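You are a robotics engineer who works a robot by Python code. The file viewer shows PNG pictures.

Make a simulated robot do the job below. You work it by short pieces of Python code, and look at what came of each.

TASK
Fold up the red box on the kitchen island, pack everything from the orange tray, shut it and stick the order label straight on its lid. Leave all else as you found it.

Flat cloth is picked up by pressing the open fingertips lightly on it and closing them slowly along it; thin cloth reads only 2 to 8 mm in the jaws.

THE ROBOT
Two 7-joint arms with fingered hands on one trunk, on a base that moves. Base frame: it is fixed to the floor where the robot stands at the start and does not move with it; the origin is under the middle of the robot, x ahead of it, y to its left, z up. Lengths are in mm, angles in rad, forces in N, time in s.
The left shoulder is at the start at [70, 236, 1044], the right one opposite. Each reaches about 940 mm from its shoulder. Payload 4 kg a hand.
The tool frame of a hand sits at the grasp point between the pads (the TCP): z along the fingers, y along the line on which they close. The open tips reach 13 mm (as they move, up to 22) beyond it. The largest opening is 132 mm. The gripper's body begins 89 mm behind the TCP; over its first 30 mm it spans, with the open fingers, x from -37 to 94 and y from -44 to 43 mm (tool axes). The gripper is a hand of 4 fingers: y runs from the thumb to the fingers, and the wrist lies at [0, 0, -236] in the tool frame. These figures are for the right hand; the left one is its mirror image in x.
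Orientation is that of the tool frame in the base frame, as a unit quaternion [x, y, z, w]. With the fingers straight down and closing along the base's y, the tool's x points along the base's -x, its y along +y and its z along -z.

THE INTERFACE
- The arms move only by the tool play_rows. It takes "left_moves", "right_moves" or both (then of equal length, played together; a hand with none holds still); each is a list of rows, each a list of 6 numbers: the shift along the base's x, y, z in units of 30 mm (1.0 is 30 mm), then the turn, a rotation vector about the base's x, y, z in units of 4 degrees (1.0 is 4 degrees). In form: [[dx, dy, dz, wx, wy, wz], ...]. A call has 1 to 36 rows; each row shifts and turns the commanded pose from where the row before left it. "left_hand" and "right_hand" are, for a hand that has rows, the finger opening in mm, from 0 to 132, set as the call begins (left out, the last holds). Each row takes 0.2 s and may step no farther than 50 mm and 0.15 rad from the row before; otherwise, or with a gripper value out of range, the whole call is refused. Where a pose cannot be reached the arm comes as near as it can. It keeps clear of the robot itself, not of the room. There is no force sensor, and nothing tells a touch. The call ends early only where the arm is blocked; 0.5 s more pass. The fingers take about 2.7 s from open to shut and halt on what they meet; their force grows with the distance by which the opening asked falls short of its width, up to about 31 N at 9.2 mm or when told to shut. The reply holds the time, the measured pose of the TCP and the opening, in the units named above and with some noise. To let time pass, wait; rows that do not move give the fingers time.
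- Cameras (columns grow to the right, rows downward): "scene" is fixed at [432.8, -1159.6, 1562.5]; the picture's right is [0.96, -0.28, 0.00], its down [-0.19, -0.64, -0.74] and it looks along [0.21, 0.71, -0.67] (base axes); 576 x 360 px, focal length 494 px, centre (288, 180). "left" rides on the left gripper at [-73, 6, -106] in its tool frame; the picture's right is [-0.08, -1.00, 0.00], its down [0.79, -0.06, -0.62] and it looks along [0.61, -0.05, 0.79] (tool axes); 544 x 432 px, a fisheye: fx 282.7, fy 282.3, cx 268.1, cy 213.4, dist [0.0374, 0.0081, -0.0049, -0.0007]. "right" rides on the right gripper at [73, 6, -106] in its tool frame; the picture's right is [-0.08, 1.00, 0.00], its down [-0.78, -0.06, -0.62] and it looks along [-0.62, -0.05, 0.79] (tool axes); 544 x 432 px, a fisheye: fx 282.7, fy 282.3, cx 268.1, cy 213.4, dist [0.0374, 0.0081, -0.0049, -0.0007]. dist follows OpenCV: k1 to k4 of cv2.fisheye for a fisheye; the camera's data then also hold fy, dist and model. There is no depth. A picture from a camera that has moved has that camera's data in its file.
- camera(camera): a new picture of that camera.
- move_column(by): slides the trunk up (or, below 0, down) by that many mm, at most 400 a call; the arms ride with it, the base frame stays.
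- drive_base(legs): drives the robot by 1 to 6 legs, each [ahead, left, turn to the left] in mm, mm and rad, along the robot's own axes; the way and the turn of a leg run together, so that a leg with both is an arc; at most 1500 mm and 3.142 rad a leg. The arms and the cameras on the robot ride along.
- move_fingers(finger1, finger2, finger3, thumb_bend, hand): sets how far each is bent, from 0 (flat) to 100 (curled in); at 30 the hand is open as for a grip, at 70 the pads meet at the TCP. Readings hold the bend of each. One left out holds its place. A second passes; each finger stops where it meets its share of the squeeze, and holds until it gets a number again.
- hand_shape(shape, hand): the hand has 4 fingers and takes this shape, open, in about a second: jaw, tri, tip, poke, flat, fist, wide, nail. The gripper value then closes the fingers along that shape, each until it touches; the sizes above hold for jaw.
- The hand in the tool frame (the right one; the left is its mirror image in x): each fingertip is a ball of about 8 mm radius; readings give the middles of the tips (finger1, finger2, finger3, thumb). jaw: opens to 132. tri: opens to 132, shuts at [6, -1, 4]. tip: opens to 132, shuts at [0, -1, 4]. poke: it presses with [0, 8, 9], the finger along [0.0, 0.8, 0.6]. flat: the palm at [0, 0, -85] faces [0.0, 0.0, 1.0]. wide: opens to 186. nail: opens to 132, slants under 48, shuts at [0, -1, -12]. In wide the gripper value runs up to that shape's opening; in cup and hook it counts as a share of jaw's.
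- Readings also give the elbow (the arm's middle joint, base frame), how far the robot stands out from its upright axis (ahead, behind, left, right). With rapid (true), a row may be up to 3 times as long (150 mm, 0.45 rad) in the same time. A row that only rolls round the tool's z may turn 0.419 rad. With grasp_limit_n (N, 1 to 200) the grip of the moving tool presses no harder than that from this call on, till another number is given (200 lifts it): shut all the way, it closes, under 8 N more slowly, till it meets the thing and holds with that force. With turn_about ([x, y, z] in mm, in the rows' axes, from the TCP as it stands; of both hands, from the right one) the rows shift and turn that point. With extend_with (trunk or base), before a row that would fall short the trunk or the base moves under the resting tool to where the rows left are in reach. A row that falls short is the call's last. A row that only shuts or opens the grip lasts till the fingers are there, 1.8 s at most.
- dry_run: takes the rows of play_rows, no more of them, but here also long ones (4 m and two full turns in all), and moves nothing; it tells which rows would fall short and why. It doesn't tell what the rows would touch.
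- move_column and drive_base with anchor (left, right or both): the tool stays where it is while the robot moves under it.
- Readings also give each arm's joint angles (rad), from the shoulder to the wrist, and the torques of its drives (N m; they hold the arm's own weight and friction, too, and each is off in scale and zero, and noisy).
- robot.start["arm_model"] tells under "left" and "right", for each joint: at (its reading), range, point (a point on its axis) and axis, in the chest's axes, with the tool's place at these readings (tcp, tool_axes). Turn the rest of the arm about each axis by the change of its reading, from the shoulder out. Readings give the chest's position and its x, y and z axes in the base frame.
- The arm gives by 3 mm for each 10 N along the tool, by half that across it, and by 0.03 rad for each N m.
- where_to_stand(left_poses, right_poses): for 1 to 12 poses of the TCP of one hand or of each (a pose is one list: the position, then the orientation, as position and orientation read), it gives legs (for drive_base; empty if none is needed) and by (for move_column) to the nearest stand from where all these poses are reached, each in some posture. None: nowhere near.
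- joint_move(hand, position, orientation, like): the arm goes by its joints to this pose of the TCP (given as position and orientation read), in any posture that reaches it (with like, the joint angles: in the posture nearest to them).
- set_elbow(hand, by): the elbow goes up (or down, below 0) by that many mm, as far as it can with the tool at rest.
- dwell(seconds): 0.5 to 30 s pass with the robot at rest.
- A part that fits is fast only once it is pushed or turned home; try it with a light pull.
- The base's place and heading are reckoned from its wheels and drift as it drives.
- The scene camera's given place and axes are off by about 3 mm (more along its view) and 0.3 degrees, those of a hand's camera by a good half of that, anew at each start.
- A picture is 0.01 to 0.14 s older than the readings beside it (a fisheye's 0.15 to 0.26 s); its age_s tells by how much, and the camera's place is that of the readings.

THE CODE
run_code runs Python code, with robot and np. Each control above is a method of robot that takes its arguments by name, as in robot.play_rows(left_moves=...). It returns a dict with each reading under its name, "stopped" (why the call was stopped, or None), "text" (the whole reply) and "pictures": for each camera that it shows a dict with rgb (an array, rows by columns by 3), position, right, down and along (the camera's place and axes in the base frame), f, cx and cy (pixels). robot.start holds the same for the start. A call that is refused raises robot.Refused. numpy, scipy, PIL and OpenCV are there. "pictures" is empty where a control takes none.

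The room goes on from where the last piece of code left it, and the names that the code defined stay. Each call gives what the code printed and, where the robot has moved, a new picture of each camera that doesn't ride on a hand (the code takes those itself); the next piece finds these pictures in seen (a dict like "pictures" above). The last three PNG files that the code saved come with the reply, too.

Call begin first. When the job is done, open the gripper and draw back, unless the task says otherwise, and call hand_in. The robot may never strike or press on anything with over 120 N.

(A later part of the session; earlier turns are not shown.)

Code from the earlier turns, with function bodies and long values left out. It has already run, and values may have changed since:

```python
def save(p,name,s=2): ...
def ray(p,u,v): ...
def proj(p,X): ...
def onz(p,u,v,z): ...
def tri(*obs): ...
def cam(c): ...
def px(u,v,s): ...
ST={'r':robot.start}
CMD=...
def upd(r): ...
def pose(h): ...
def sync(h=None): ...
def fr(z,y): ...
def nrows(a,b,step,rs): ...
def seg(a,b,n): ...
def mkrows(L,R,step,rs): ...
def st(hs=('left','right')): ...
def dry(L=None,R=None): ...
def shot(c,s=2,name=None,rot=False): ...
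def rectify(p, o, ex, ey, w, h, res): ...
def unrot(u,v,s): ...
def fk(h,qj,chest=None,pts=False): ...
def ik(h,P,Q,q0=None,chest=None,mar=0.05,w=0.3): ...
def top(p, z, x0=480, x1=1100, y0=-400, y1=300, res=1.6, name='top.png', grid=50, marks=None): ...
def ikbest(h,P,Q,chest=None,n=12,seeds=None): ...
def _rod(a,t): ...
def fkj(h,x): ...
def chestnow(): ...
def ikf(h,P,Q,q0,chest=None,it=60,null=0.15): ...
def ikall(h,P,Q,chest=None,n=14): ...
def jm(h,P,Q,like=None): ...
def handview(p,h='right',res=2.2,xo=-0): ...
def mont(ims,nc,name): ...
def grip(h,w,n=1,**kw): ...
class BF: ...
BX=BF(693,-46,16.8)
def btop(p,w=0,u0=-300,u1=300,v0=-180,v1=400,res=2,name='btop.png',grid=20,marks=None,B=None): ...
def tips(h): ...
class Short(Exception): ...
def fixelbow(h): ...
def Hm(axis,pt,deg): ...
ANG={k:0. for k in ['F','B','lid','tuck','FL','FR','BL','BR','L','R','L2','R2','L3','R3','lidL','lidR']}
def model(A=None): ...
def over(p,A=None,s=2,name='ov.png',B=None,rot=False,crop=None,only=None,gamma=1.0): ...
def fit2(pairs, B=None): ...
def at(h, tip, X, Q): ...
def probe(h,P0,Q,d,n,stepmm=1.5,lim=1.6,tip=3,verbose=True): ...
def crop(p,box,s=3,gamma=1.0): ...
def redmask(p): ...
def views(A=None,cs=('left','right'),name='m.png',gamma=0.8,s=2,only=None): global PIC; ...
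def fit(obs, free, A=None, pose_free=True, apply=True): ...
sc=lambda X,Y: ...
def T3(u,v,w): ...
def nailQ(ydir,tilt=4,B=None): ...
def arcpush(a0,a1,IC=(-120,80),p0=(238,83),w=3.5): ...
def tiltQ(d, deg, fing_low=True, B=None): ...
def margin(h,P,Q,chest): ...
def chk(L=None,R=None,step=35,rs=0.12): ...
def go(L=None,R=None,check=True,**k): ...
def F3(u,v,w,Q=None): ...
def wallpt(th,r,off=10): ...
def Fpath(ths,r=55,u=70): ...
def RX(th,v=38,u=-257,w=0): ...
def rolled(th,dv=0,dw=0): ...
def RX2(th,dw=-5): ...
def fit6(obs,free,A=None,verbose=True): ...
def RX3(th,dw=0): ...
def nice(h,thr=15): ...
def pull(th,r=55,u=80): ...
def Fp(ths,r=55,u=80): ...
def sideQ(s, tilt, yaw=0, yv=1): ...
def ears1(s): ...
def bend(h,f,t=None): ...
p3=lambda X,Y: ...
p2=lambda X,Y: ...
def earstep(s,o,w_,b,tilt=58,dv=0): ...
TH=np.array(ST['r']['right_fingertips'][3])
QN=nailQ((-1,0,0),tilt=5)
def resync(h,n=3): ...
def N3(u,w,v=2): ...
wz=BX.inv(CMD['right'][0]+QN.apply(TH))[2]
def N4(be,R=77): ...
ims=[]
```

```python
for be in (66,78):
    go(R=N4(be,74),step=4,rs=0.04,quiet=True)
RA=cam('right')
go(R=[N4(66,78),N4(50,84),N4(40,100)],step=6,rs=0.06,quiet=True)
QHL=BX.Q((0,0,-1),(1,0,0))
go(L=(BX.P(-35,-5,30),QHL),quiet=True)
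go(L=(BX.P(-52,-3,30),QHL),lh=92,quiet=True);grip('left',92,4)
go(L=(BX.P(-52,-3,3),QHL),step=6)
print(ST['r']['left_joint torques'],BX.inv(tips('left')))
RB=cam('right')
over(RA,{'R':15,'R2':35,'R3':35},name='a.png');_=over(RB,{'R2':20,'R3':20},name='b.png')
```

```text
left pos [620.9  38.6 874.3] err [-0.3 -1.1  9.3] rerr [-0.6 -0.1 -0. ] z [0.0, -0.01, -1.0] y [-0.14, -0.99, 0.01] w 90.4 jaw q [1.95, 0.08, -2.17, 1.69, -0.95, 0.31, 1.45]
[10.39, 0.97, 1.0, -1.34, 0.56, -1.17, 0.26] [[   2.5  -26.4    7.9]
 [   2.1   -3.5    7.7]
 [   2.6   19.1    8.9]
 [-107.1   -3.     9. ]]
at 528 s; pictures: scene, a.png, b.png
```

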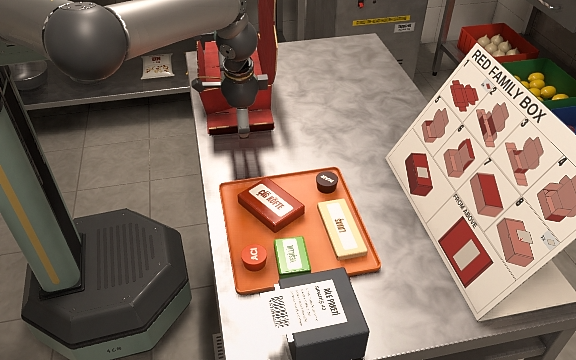

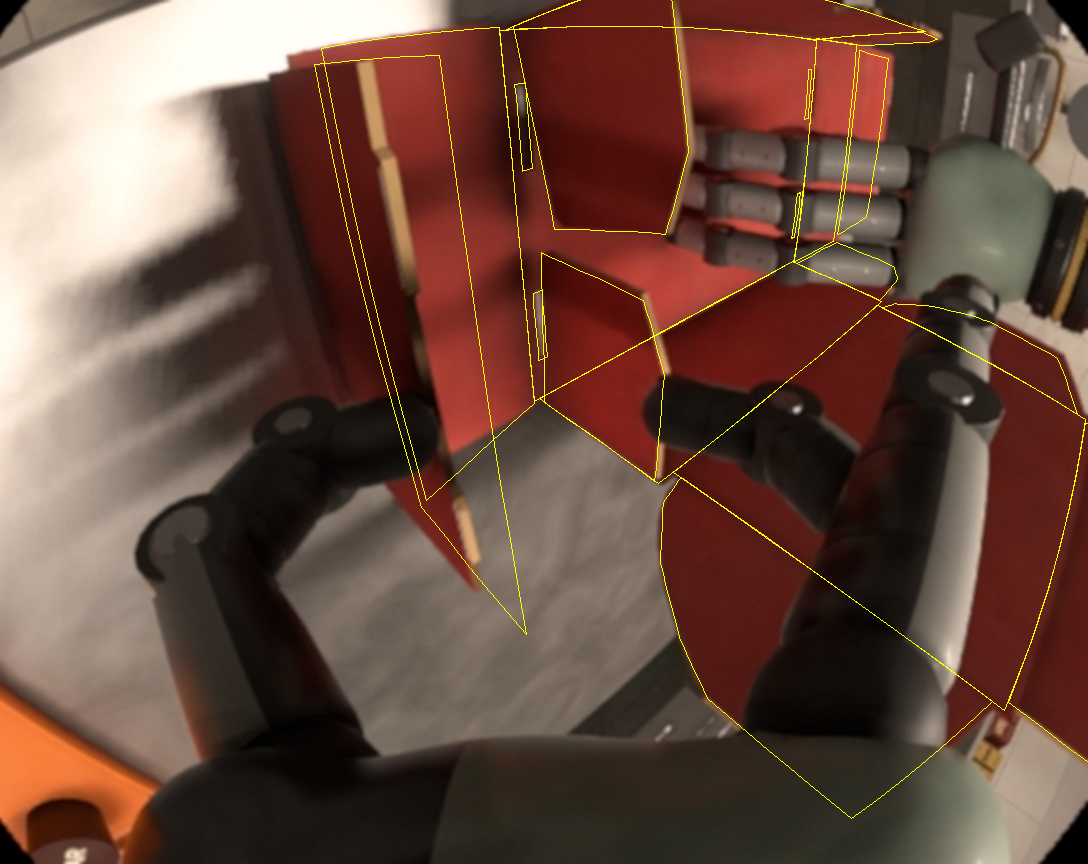

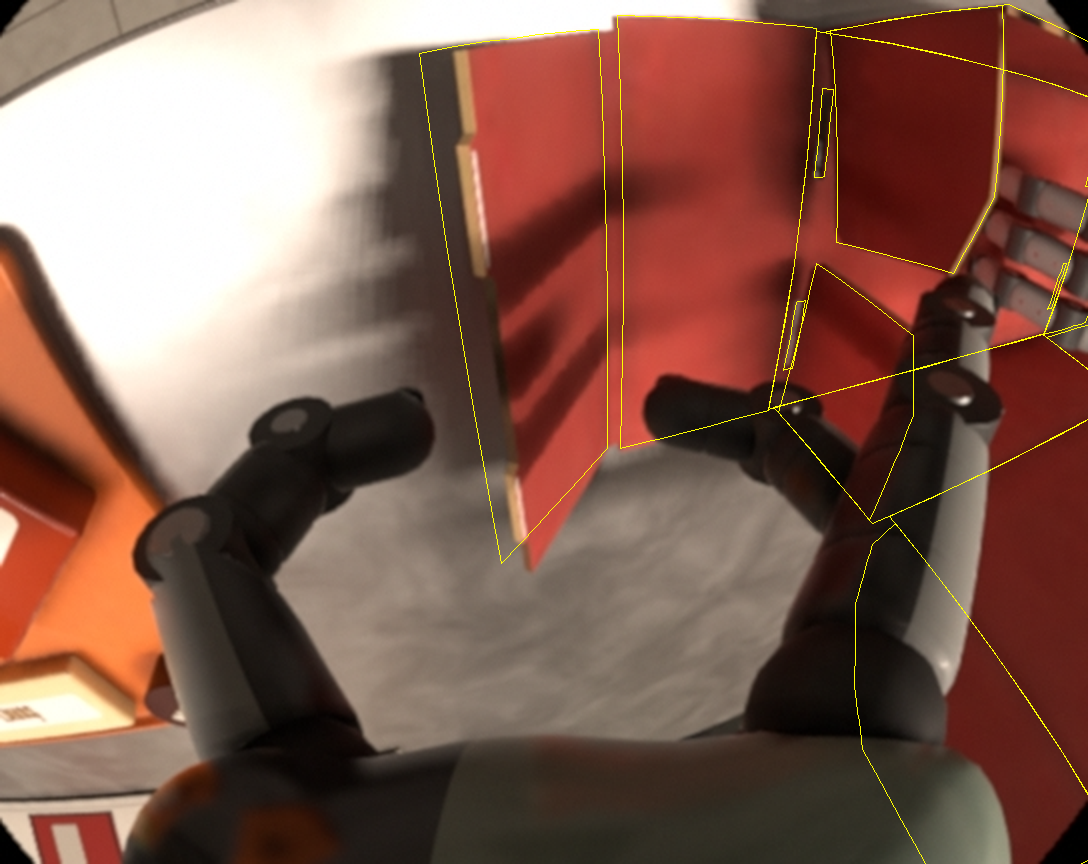

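```python
ANG.update(R2=25,R3=25)
def Qs(s,tilt): return tiltQ((-s,0,0),tilt,fing_low=False)   # thumb outside and low, camera toward the robot
go(R=(BX.P(275,0,125),Qs(1,30)),quiet=True)
upd(robot.hand_shape(shape='jaw',hand='right'));grip('right',30,12)
r=upd(robot.move_fingers(hand='right',finger1=38,finger2=38,finger3=38));r=upd(robot.dwell(seconds=0.5));print(r['right_fingertips'])
TH=np.array(r['right_fingertips'][3])
def Tp(s,u,w,tilt,v=0):
    h='right' if s>0 else 'left';Q=Qs(s,tilt);return (at(h,TH,BX.P(s*u,v,w),Q),Q)
go(R=[Tp(1,275,95,35),Tp(1,275,50,35),Tp(1,258,22,35),Tp(1,228,11,35)],step=10)
print(BX.inv(tips('right')))
views(cs=('right',))
```

```text
[[22.6, 60.8, 4.6], [0.6, 60.8, 4.8], [-22.9, 61.0, 4.7], [-0.1, -25.3, 2.3]]
right pos [ 588.6 -220.   888.1] err [ 0.1 -1.2 -1.3] rerr [ 0.1 -0.3  0.1] z [0.08, 0.57, -0.82] y [0.11, 0.81, 0.58] w 73.5 fingers q [1.8, 1.29, -2.07, 1.98, -0.83, 0.36, 0.87]
[[157.4 -22.6  57.2]
 [157.3  -0.6  57.2]
 [157.2  22.9  57.5]
 [228.2   0.8   8.3]]
at 540 s; pictures: scene, ov_right.png
```

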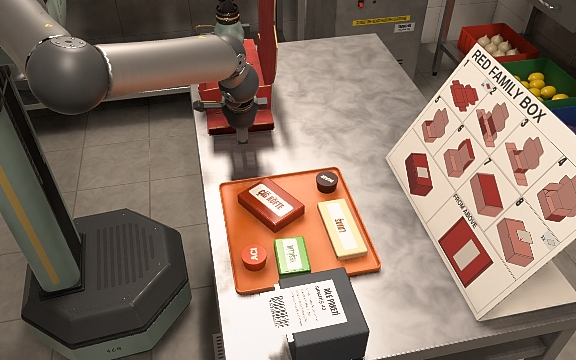

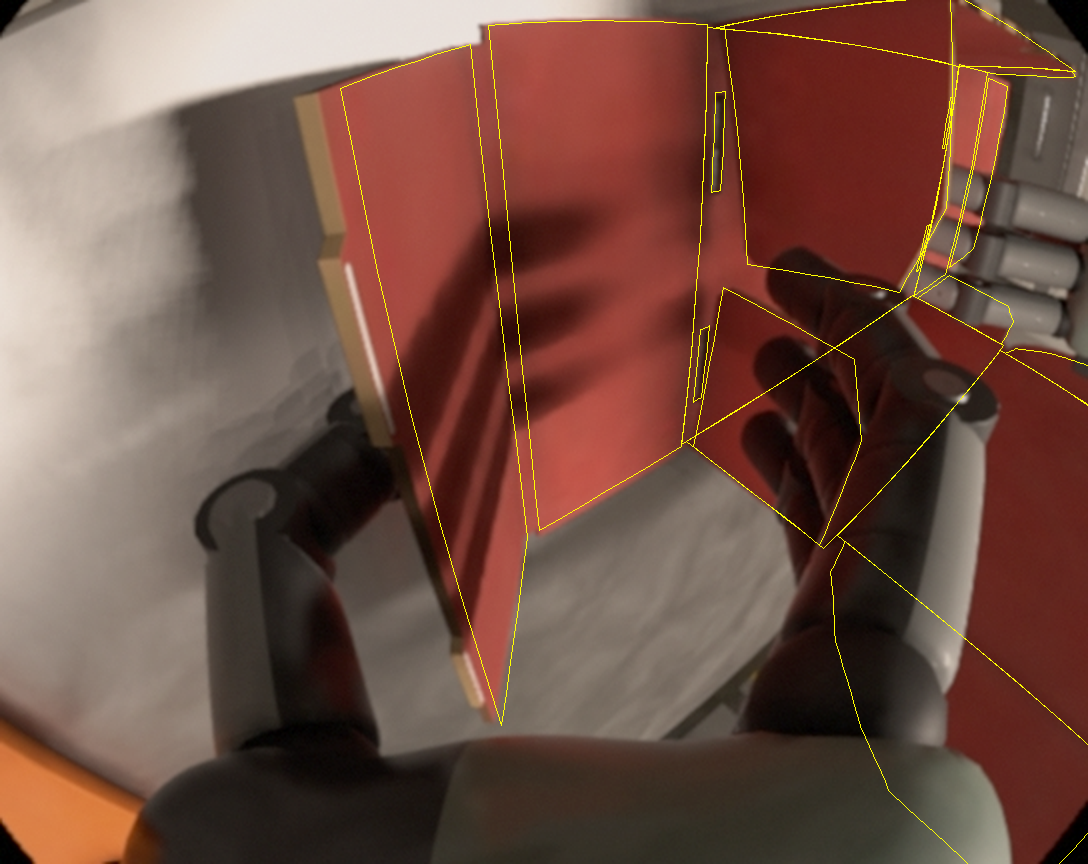

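```python
def arcT(s,ph,R,tilt): return Tp(s,124.5+R*np.cos(np.radians(ph)),R*np.sin(np.radians(ph)),tilt)
ims=[]
go(R=[Tp(1,222,12,35)],step=3,quiet=True)
for ph in (15,30,45,60,76):
    go(R=[arcT(1,ph-7,96,35),arcT(1,ph,96,35)] if ph>15 else arcT(1,ph,96,35),step=5,quiet=True)
    print(ph,BX.inv(tips('right'))[3],BX.inv(pose('right')[0])-BX.inv(CMD['right'][0]))
    ims.append(over(cam('right'),{'R':ph-4},s=1,name=None,only=['R','R3'],gamma=0.8))
go(R=[arcT(1,62,98,35),arcT(1,48,102,35),arcT(1,38,112,35)],step=6,quiet=True)
ims.append(over(cam('right'),{'R':35},s=1,name=None,only=['R','R3'],gamma=0.8))
mont(ims,3,'m.png')
```

```text
15 [218.    0.2  22.5] [ 1.1  0.3 -0.7]
30 [208.4   0.5  44.7] [ 0.5  0.3 -0.7]
45 [193.8   1.3  64.4] [ 1.1  1.1 -0.9]
60 [173.7   0.9  80.1] [ 1.   0.8 -0.4]
76 [148.5   0.   90.3] [ 1.6 -0.1 -1.7]
at 552 s; pictures: scene, m.png
```

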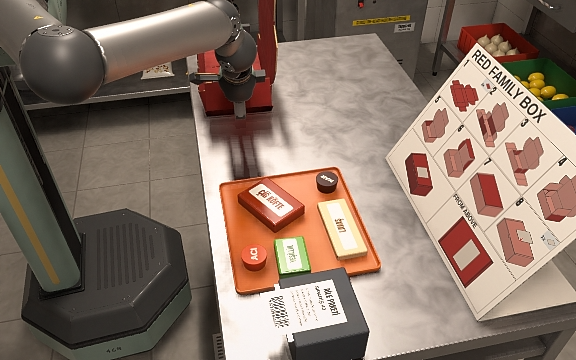

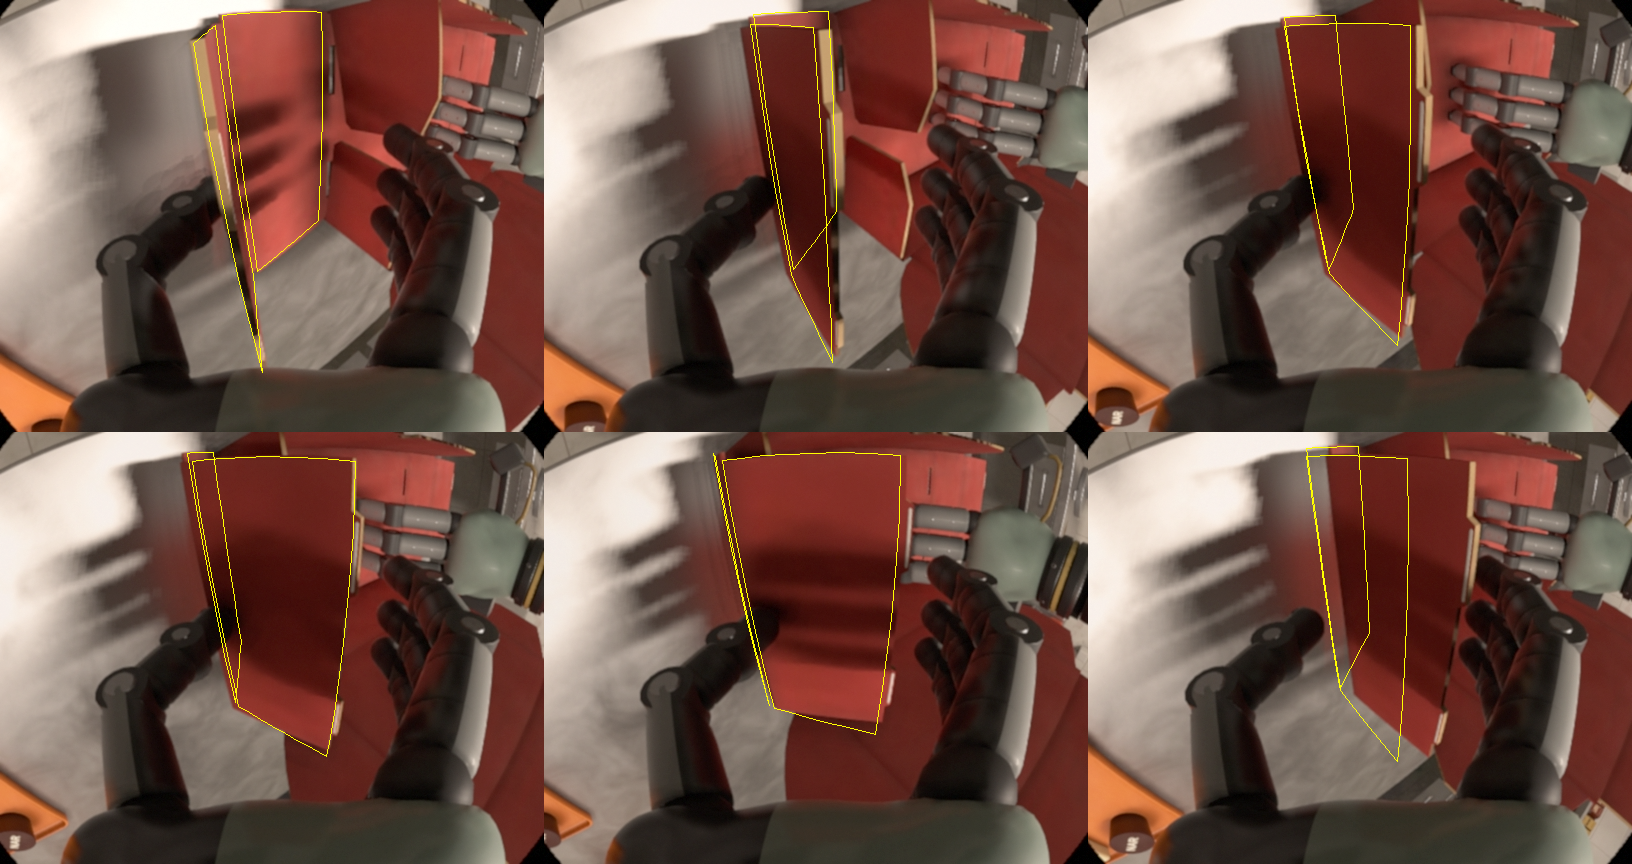

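```python
def fing(h,b,n=1):
    for i in range(n): r=upd(robot.move_fingers(hand=h,finger1=b,finger2=b,finger3=b))
    return r
r=fing('right',4);print(r['right_fingertips'])
def outer(s,th,r=60,tilt=48,off=10):
    a=np.radians(th);return Tp(s,124.5+r*np.cos(a)+off*np.sin(a),r*np.sin(a)-off*np.cos(a),tilt)
go(R=[Tp(1,212,45,45),Tp(1,198,26,45),outer(1,40,62,45)],step=6,quiet=True)
ims=[]
for th,tl in ((55,47),(70,51),(82,55),(90,56)):
    go(R=outer(1,th,59,tl),step=4,rs=0.04,quiet=True)
    print(th,BX.inv(tips('right'))[3],BX.inv(pose('right')[0])-BX.inv(CMD['right'][0]))
    ims.append(over(cam('right'),{'R':th,'R2':29,'R3':29},s=1,name=None,only=['R','R3'],gamma=0.8))
mont(ims,2,'m.png')
views({'R':90,'R2':29,'R3':29},cs=('left','scene'))
```

```text
[[22.7, 92.8, -6.6], [-0.7, 94.0, -5.7], [-22.7, 93.1, -5.7], [-0.1, -25.3, 3.6]]
55 [167.2   0.6  39.8] [ 1.7  0.5 -1.4]
70 [157.2  -0.9  45.1] [ 2.2 -0.3 -2.3]
82 [143.9   1.5  54. ] [ 1.8  1.5 -0.6]
90 [134.6   1.   54.3] [ 0.6  0.9 -2.3]
at 561 s; pictures: scene, m.png, ov_left.png, ov_scene.png
```

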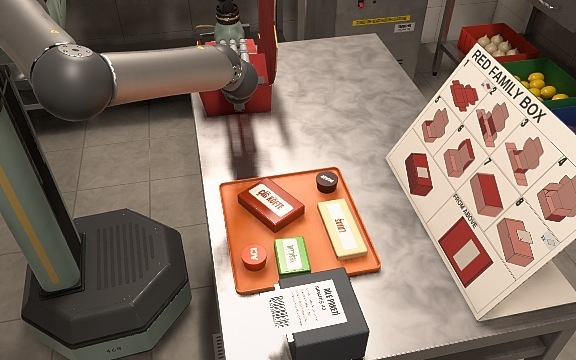

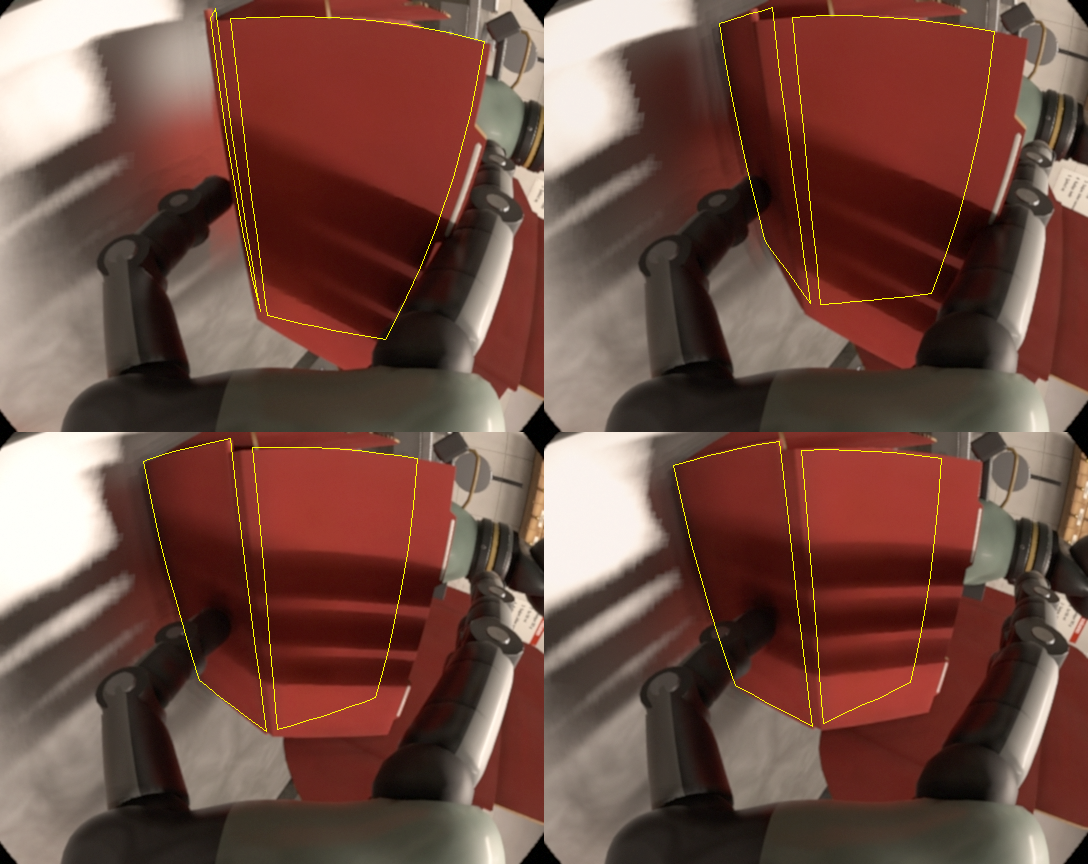

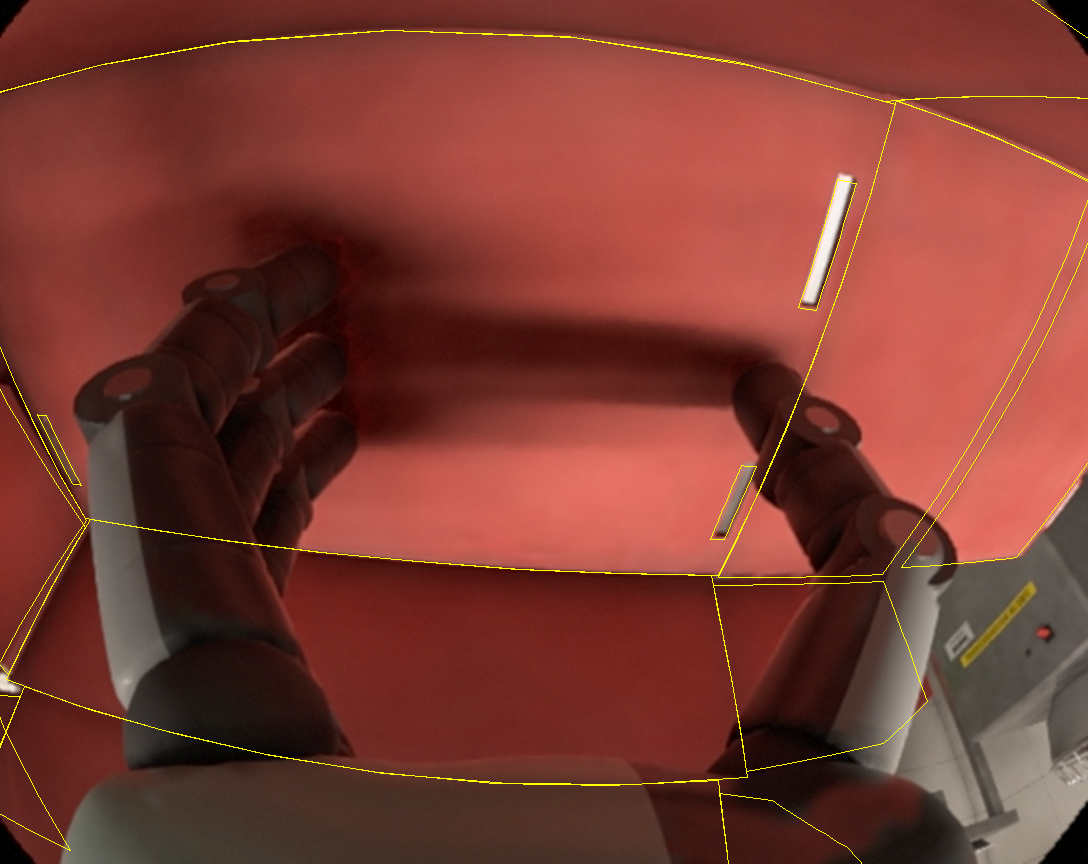

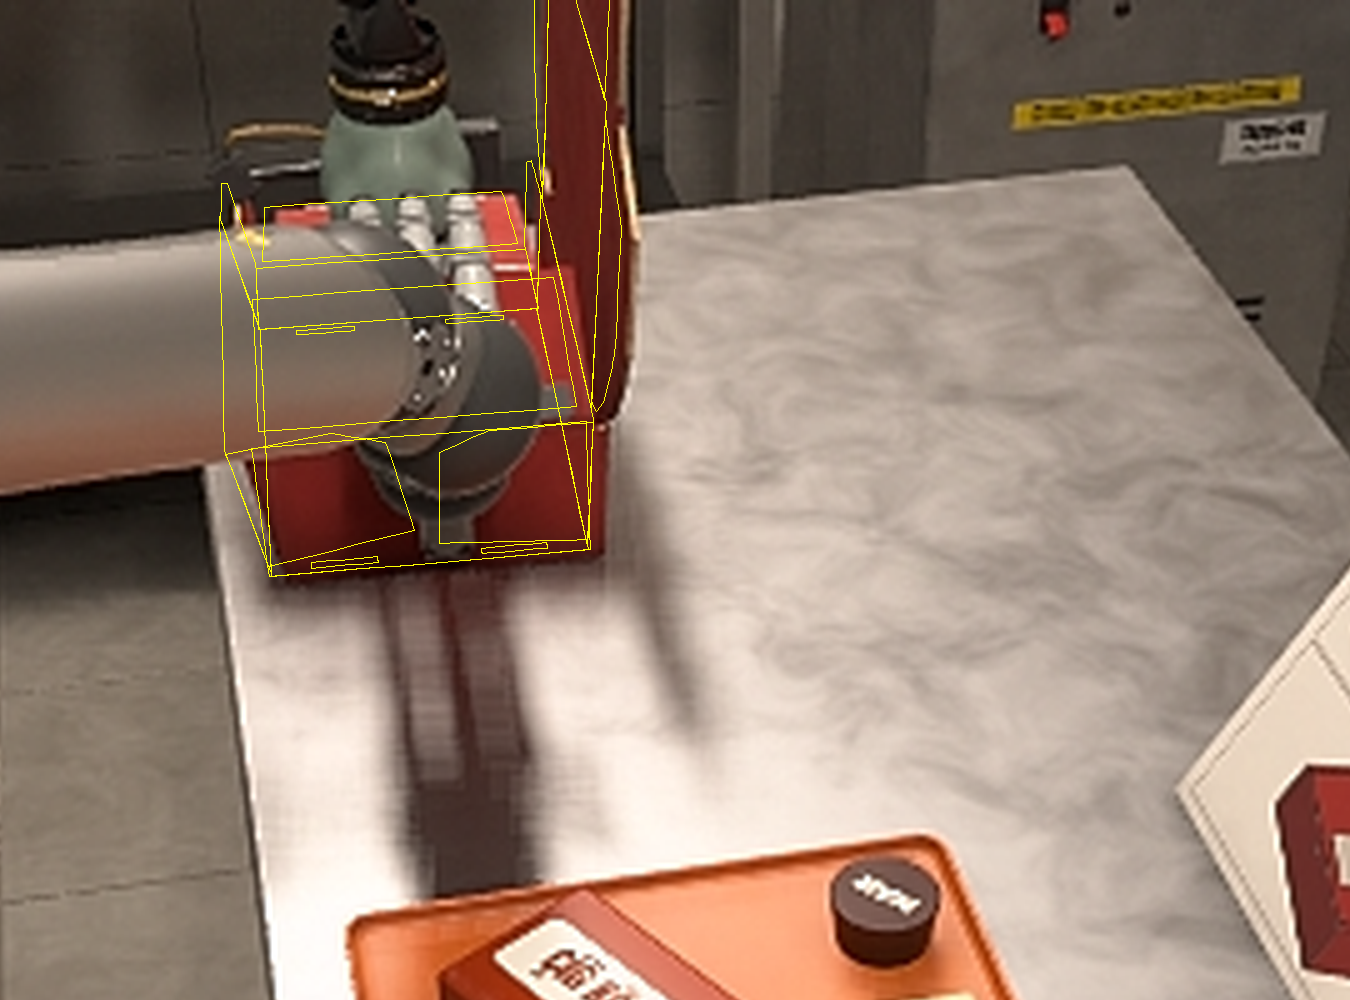

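```python
pr=cam('right')
ANG.update(R=90)
fit([(pr,(437,30),'R3',1),(pr,(386,278),'R3',2)],['R3'],{'R2':22,'R3':22},pose_free=False)
go(R=Tp(1,134.5,59,68),step=4,rs=0.04,quiet=True)
r=fing('right',30);r=fing('right',44);print(r['right_fingertips'],BX.inv(tips('right')))
ims=[over(cam('right'),{'R2':22,'R3':22},s=1,name=None,only=['R','R3'],gamma=0.8)]
for tl in (55,42,30):
    go(R=Tp(1,134.5,58,tl),step=4,rs=0.04,quiet=True)
    print(tl,BX.inv(tips('right'))[[1,3]],BX.inv(pose('right')[0])-BX.inv(CMD['right'][0]))
    ims.append(over(cam('right'),{'R2':40,'R3':40},s=1,name=None,only=['R','R3'],gamma=0.8))
mont(ims,2,'m.png')
```

```text
res [0.1, 1.7, -1.4, 0.1]
pose [617.1 -12.2  -7.9] {'R3': np.float64(14.1)}
[[23.6, 54.7, 7.0], [0.2, 58.0, 5.5], [-22.6, 57.9, 6.3], [0.1, -27.7, 4.2]] [[102.  -23.1 129.1]
 [102.1   0.3 132.8]
 [101.4  23.1 132.5]
 [135.4   0.8  53.8]]
55 [[ 89.4  -0.1 119. ]
 [135.7   0.3  56.8]] [ 1.9  0.2 -1. ]
42 [[ 76.9  -0.6 106.7]
 [134.4   0.3  56.5]] [ 0.6  0.2 -1.2]
30 [[ 68.2  -0.2  93.6]
 [133.6   0.8  54.5]] [ 0.9  0.8 -1.3]
at 569 s; pictures: scene, m.png
```

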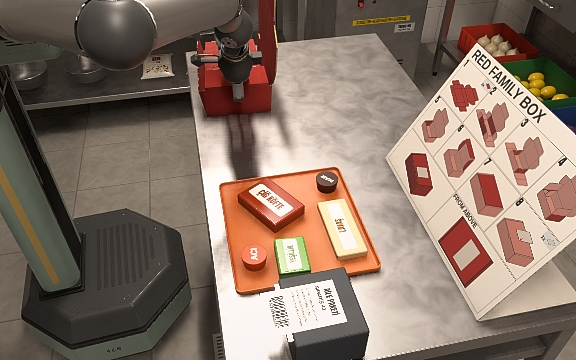

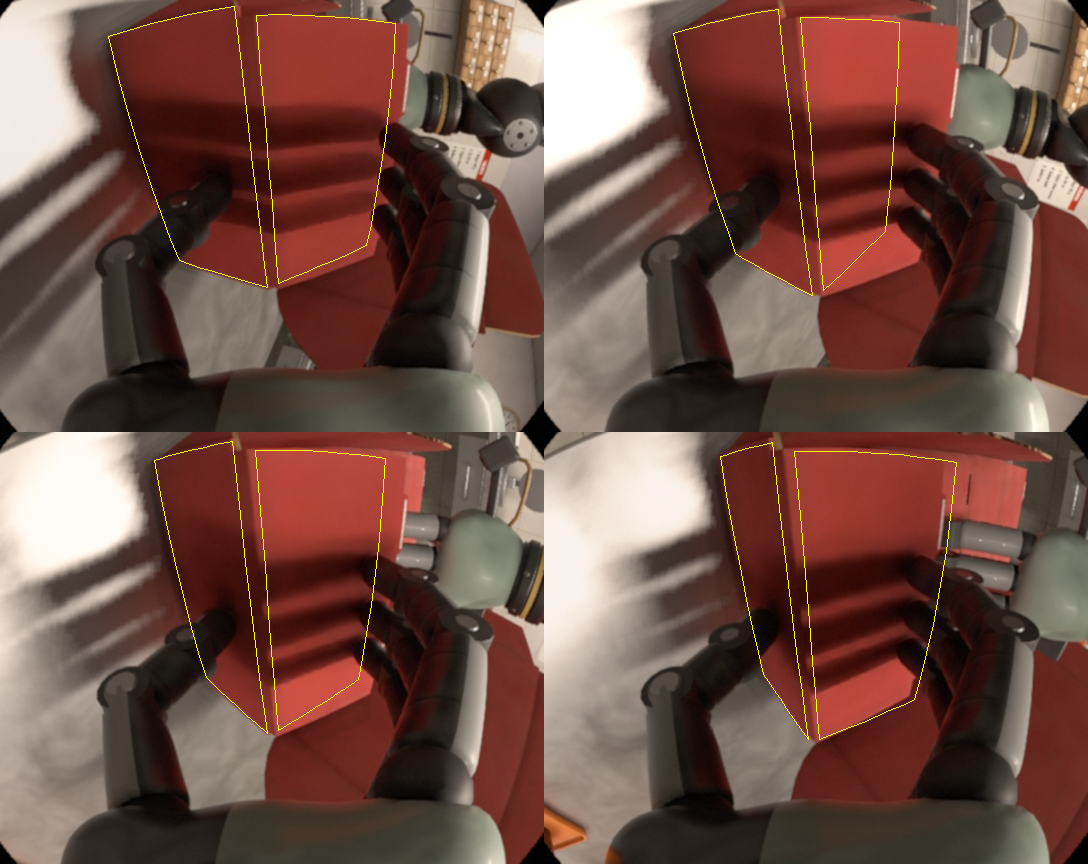

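```python
ims=[]
def rollstep(s,wt,tl,b,al,ut=134.5):
    h='right' if s>0 else 'left';n='R' if s>0 else 'L'
    go(**{h[0].upper():Tp(s,ut,wt,tl)},step=4,rs=0.04,quiet=True)
    if b: fing(h,b)
    T=BX.inv(tips(h));print(wt,tl,b,ST['r'][h+'_bend'],'f d,w',np.round(np.c_[124.5-s*T[:,0],T[:,2]]).tolist(),'err',BX.inv(pose(h)[0])-BX.inv(CMD[h][0]))
    ims.append(over(cam(h),{n:90,n+'2':al/2,n+'3':al/2},s=1,name=None,only=[n,n+'3'],gamma=0.7))
for a in [(57,18,46,102),(56,6,49,119),(49,0,53,134),(39,0,59,149)]: rollstep(1,*a)
mont(ims,2,'m.png')
_=shot('scene',2)
```

```text
57 18 46 [49.0, 48.0, 48.0, 61.0] f d,w [[54.0, 76.0], [56.0, 76.0], [57.0, 75.0], [-11.0, 53.0]] err [ 0.5  0.7 -1. ]
56 6 49 [45.0, 44.0, 44.0, 60.0] f d,w [[65.0, 60.0], [67.0, 61.0], [67.0, 61.0], [-11.0, 52.0]] err [-0.2  0.7 -1.9]
49 0 53 [55.0, 55.0, 53.0, 60.0] f d,w [[48.0, 45.0], [48.0, 44.0], [53.0, 44.0], [-11.0, 45.0]] err [-0.6  1.8 -2.1]
39 0 59 [57.0, 58.0, 57.0, 59.0] f d,w [[47.0, 37.0], [47.0, 38.0], [47.0, 37.0], [-11.0, 38.0]] err [-2.6 -0.9  1.3]
at 580 s; pictures: scene, m.png, scene.png
```

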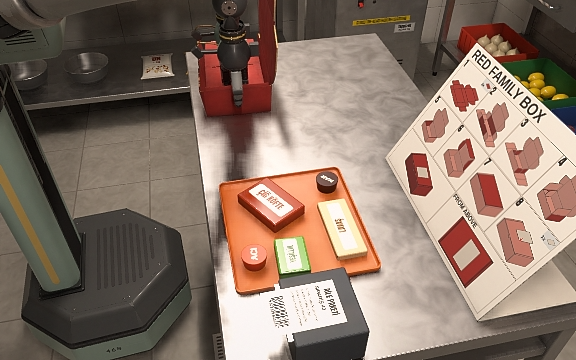

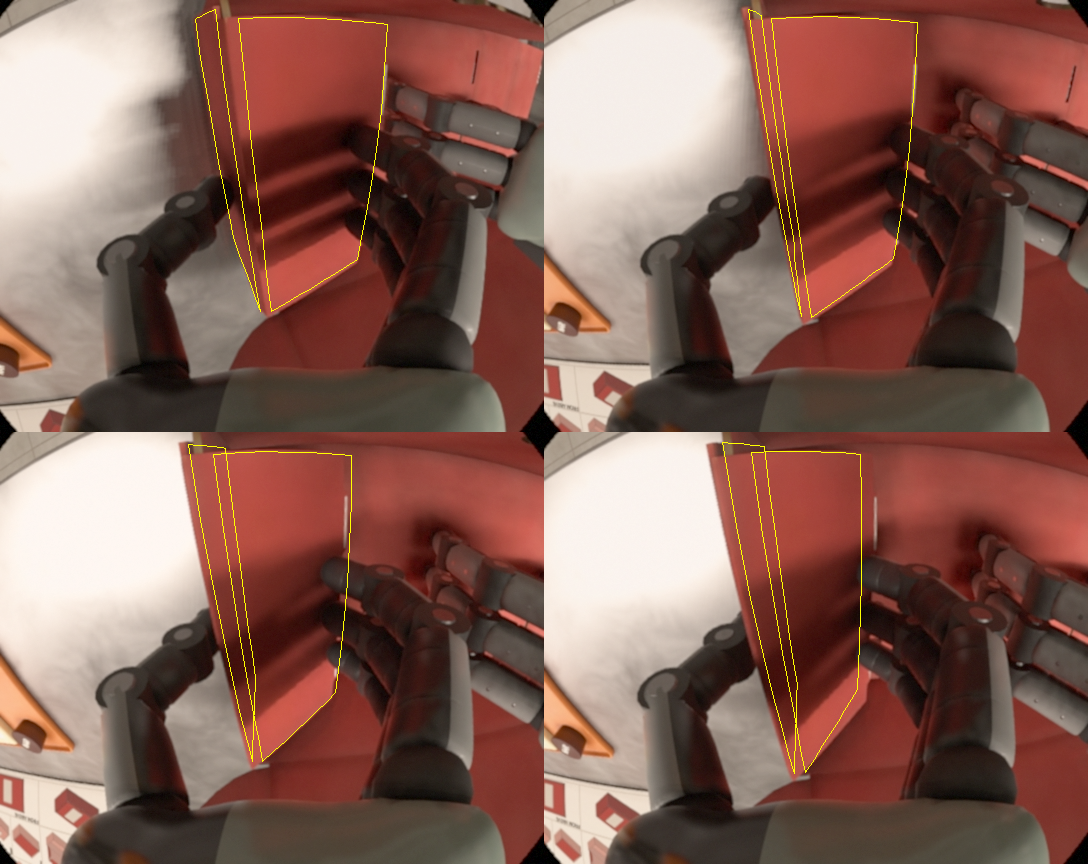

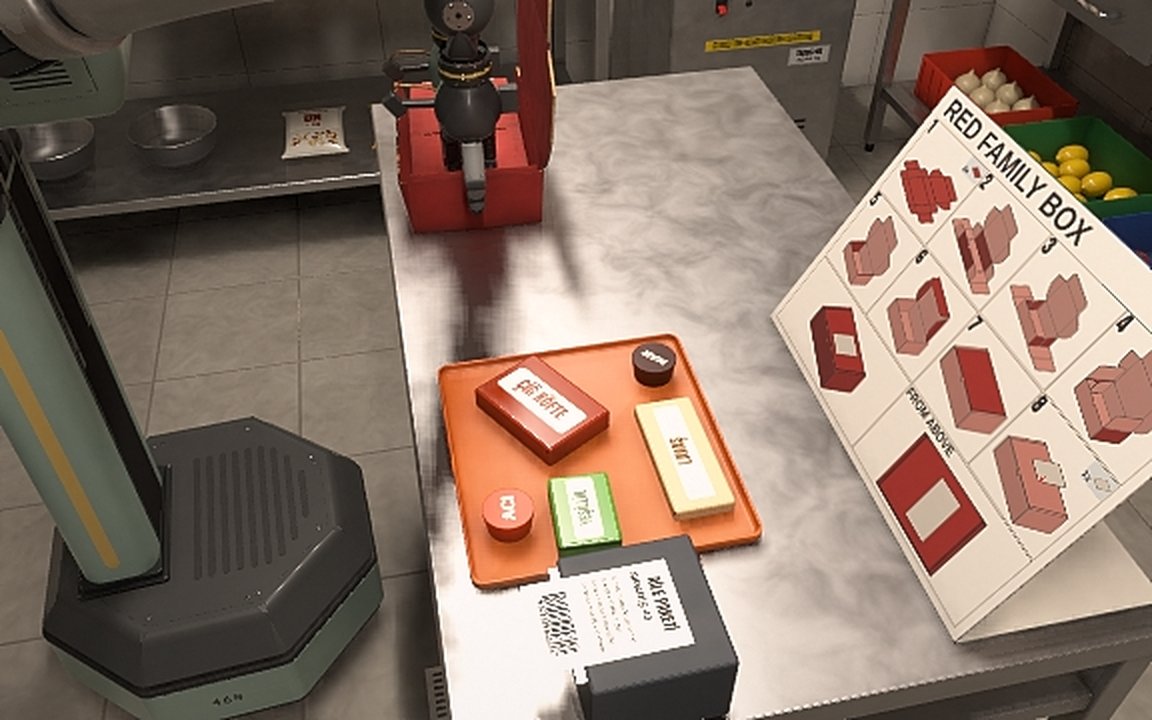

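```python
ims=[]
rollstep(1,34,0,63,155,ut=132.5)
rollstep(1,30,0,68,168,ut=132.5)
mont(ims,2,'m.png')
views({'R2':84,'R3':84},cs=('right',),gamma=0.7)
```

```text
34 0 63 [60.0, 59.0, 60.0, 58.0] f d,w [[45.0, 35.0], [46.0, 34.0], [44.0, 35.0], [-11.0, 36.0]] err [-3.4  2.5  4. ]
30 0 68 [61.0, 61.0, 61.0, 57.0] f d,w [[45.0, 32.0], [45.0, 32.0], [46.0, 31.0], [-8.0, 35.0]] err [-6.   1.3  6.9]
at 583 s; pictures: scene, m.png, ov_right.png
```

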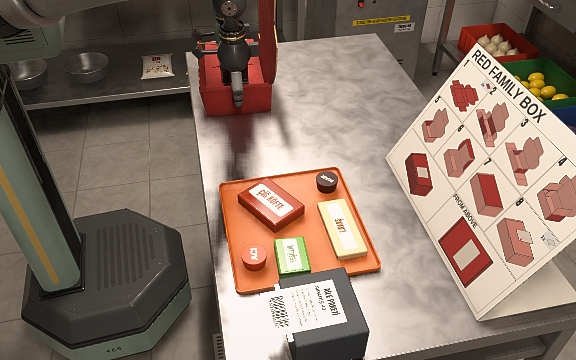

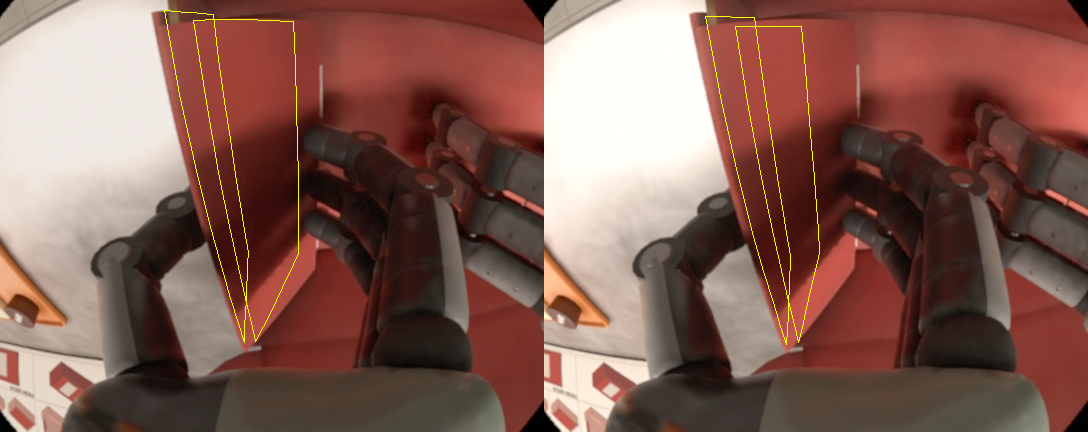

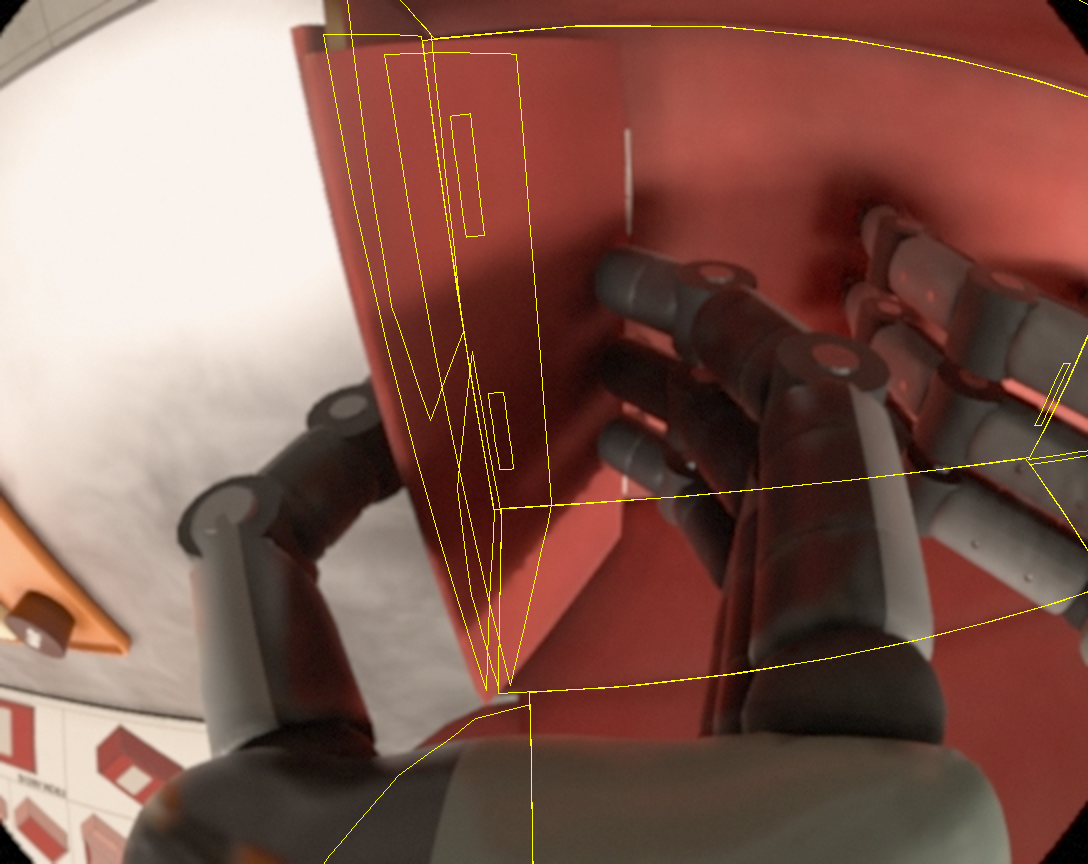

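```python
ims=[]
go(R=Tp(1,135,42,0),step=4,quiet=True);fing('right',52)
rollstep(1,54,8,48,117,ut=135.5)
rollstep(1,57,20,46,100,ut=135.5)
go(L=[(BX.P(-52,-3,30),QHL),(BX.P(-75,-20,125),QHL)],step=12,quiet=True)
QF=BX.Q((0,0,-1),(0,-1,0))
go(L=[(BX.P(-95,-60,130),BX.Q((0,0,-1),(1,-1,0))),(BX.P(-75,-88,125),QF)],lh=50)
nice('left')
views({'R2':50,'R3':50},cs=('left','right'),gamma=0.7)
```

```text
54 8 48 [48.0, 48.0, 49.0, 58.0] f d,w [[57.0, 55.0], [57.0, 60.0], [55.0, 57.0], [-16.0, 51.0]] err [ 0.9  1.4 -0.7]
57 20 46 [46.0, 46.0, 46.0, 58.0] f d,w [[58.0, 77.0], [58.0, 77.0], [59.0, 77.0], [-16.0, 51.0]] err [ 0.4  1.5 -2.1]
left pos [536.8  73.9 987.8] err [-3.4 -0.3  0.8] rerr [ 0.5  0.3 -0.3] z [-0.01, 0.01, -1.0] y [-0.99, 0.14, 0.01] w 50.8 jaw q [2.36, 0.18, -2.18, 2.09, -0.82, 0.48, 0.13]
elbow left -35 [2.25, 0.24, -2.06, 2.08, -0.99, 0.44, 0.09]
at 598 s; pictures: scene, ov_left.png, ov_right.png
```

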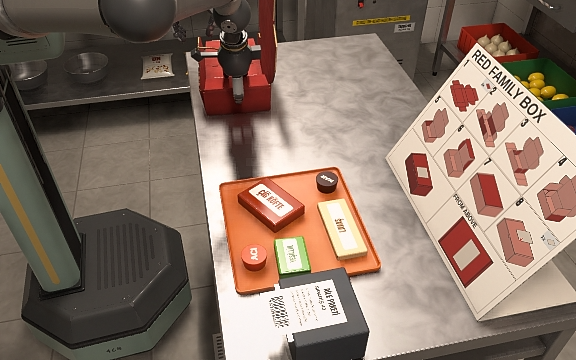

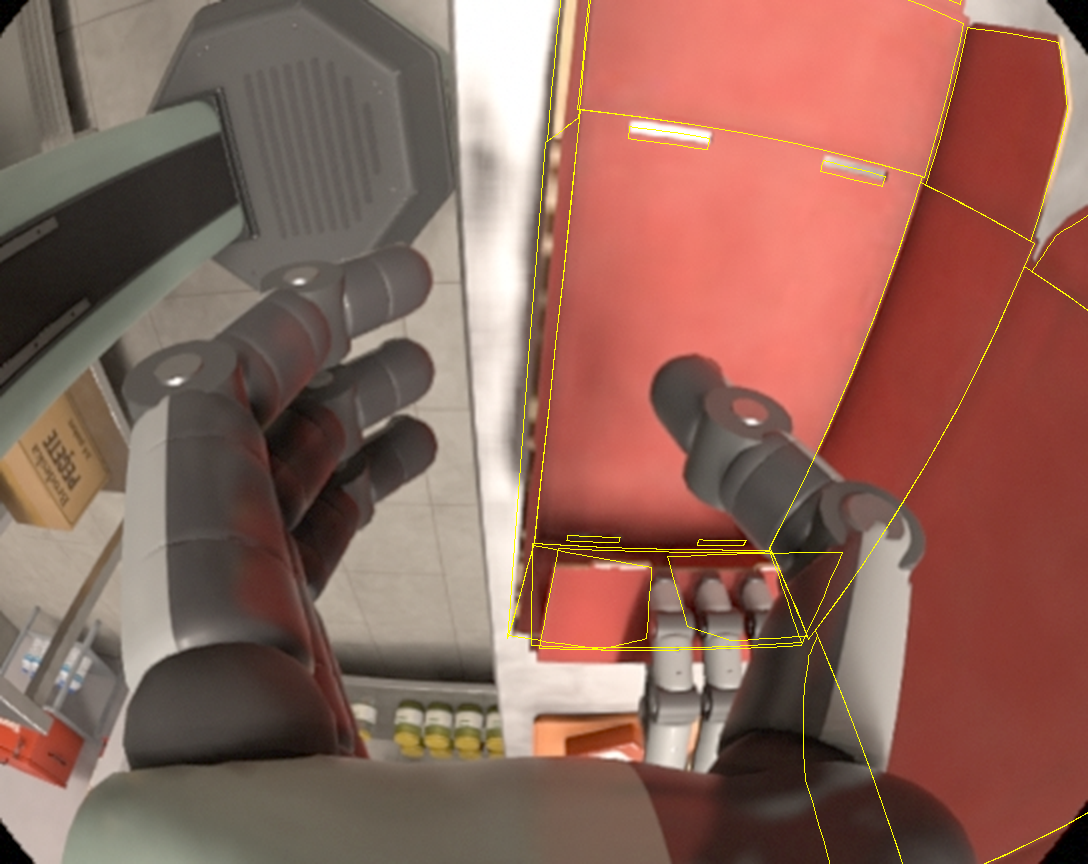

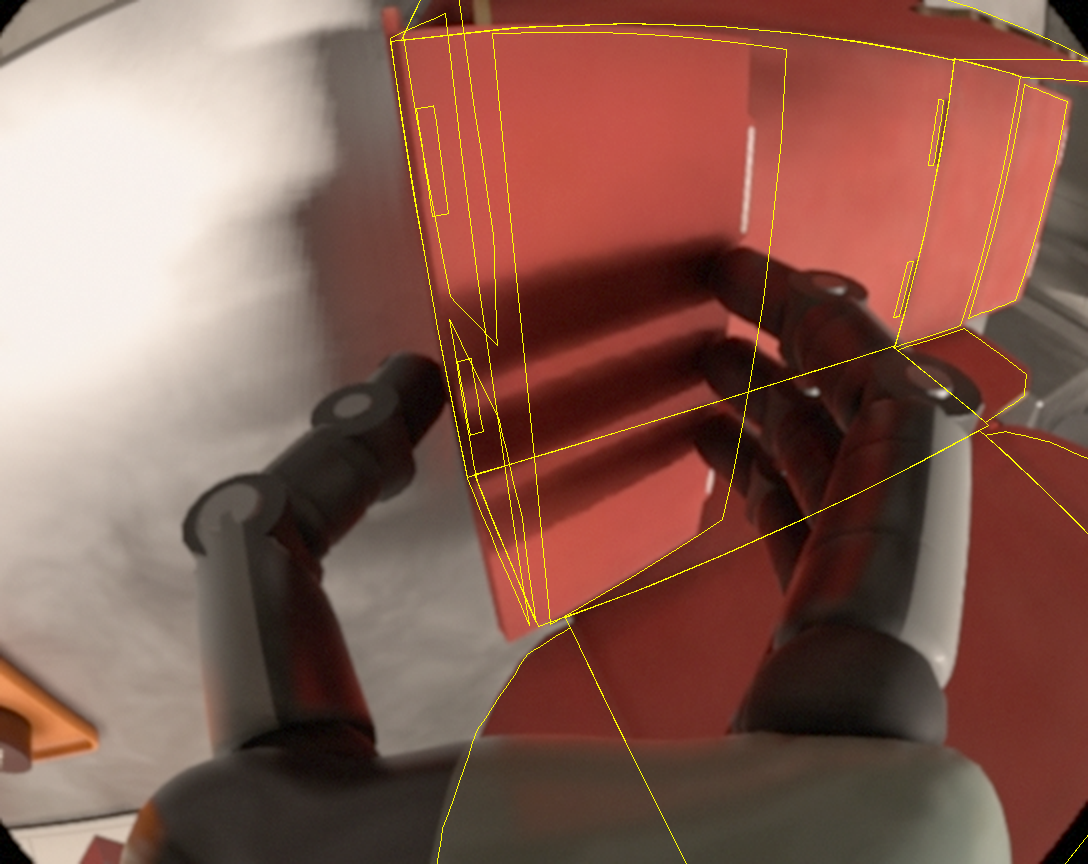

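```python
resync('left')
BX.set(*BX.P(-2.5,0)[:2],BX.deg)
go(L=[(BX.P(-55,-90,110),QF),(BX.P(-55,-90,52),QF)],step=12,quiet=True)
grip('left',0,10);print(ST['r']['left_fingertips'],BX.inv(tips('left')))
go(L=(BX.P(-55,-90,46),QF),step=2,quiet=True)
go(L=(BX.P(-55,-83,46.5),QF),step=2)
print(BX.inv(tips('left')),ST['r']['left_joint torques'])
print(BX.inv(tips('right')),ST['r']['right_fingertips'])
views({'R2':50,'R3':50,'F':90},cs=('left','right'),gamma=0.7)
```

```text
[[-23.0, 4.8, 5.7], [-0.3, 6.2, 3.6], [23.3, 5.0, 5.2], [0.3, -8.5, 2.9]] [[-77.8 -93.   47.9]
 [-55.1 -94.5  49.9]
 [-31.5 -93.4  48.3]
 [-54.4 -79.8  50.5]]
left pos [543.5  55.1 912.9] err [ 0.8 -1.   4.4] rerr [ 0.3  0.3 -0.2] z [-0.01, 0.01, -1.0] y [-0.99, 0.14, 0.01] w 0.5 jaw q [2.08, 0.15, -2.12, 2.0, -0.95, 0.28, 0.09]
[[-77.1 -86.8  45.3]
 [-54.4 -88.3  47.3]
 [-30.8 -87.2  45.6]
 [-53.4 -73.5  49.3]] [14.01, 1.86, 3.39, -3.46, 0.14, -1.22, 0.09]
[[ 68.4 -23.1  77.5]
 [ 67.3   0.9  77.4]
 [ 67.5  23.4  77.6]
 [142.5   0.8  51.4]] [[23.4, 47.8, 5.0], [-0.6, 48.7, 5.6], [-23.1, 48.4, 5.4], [0.0, -30.8, 3.8]]
at 609 s; pictures: scene, ov_left.png, ov_right.png
```

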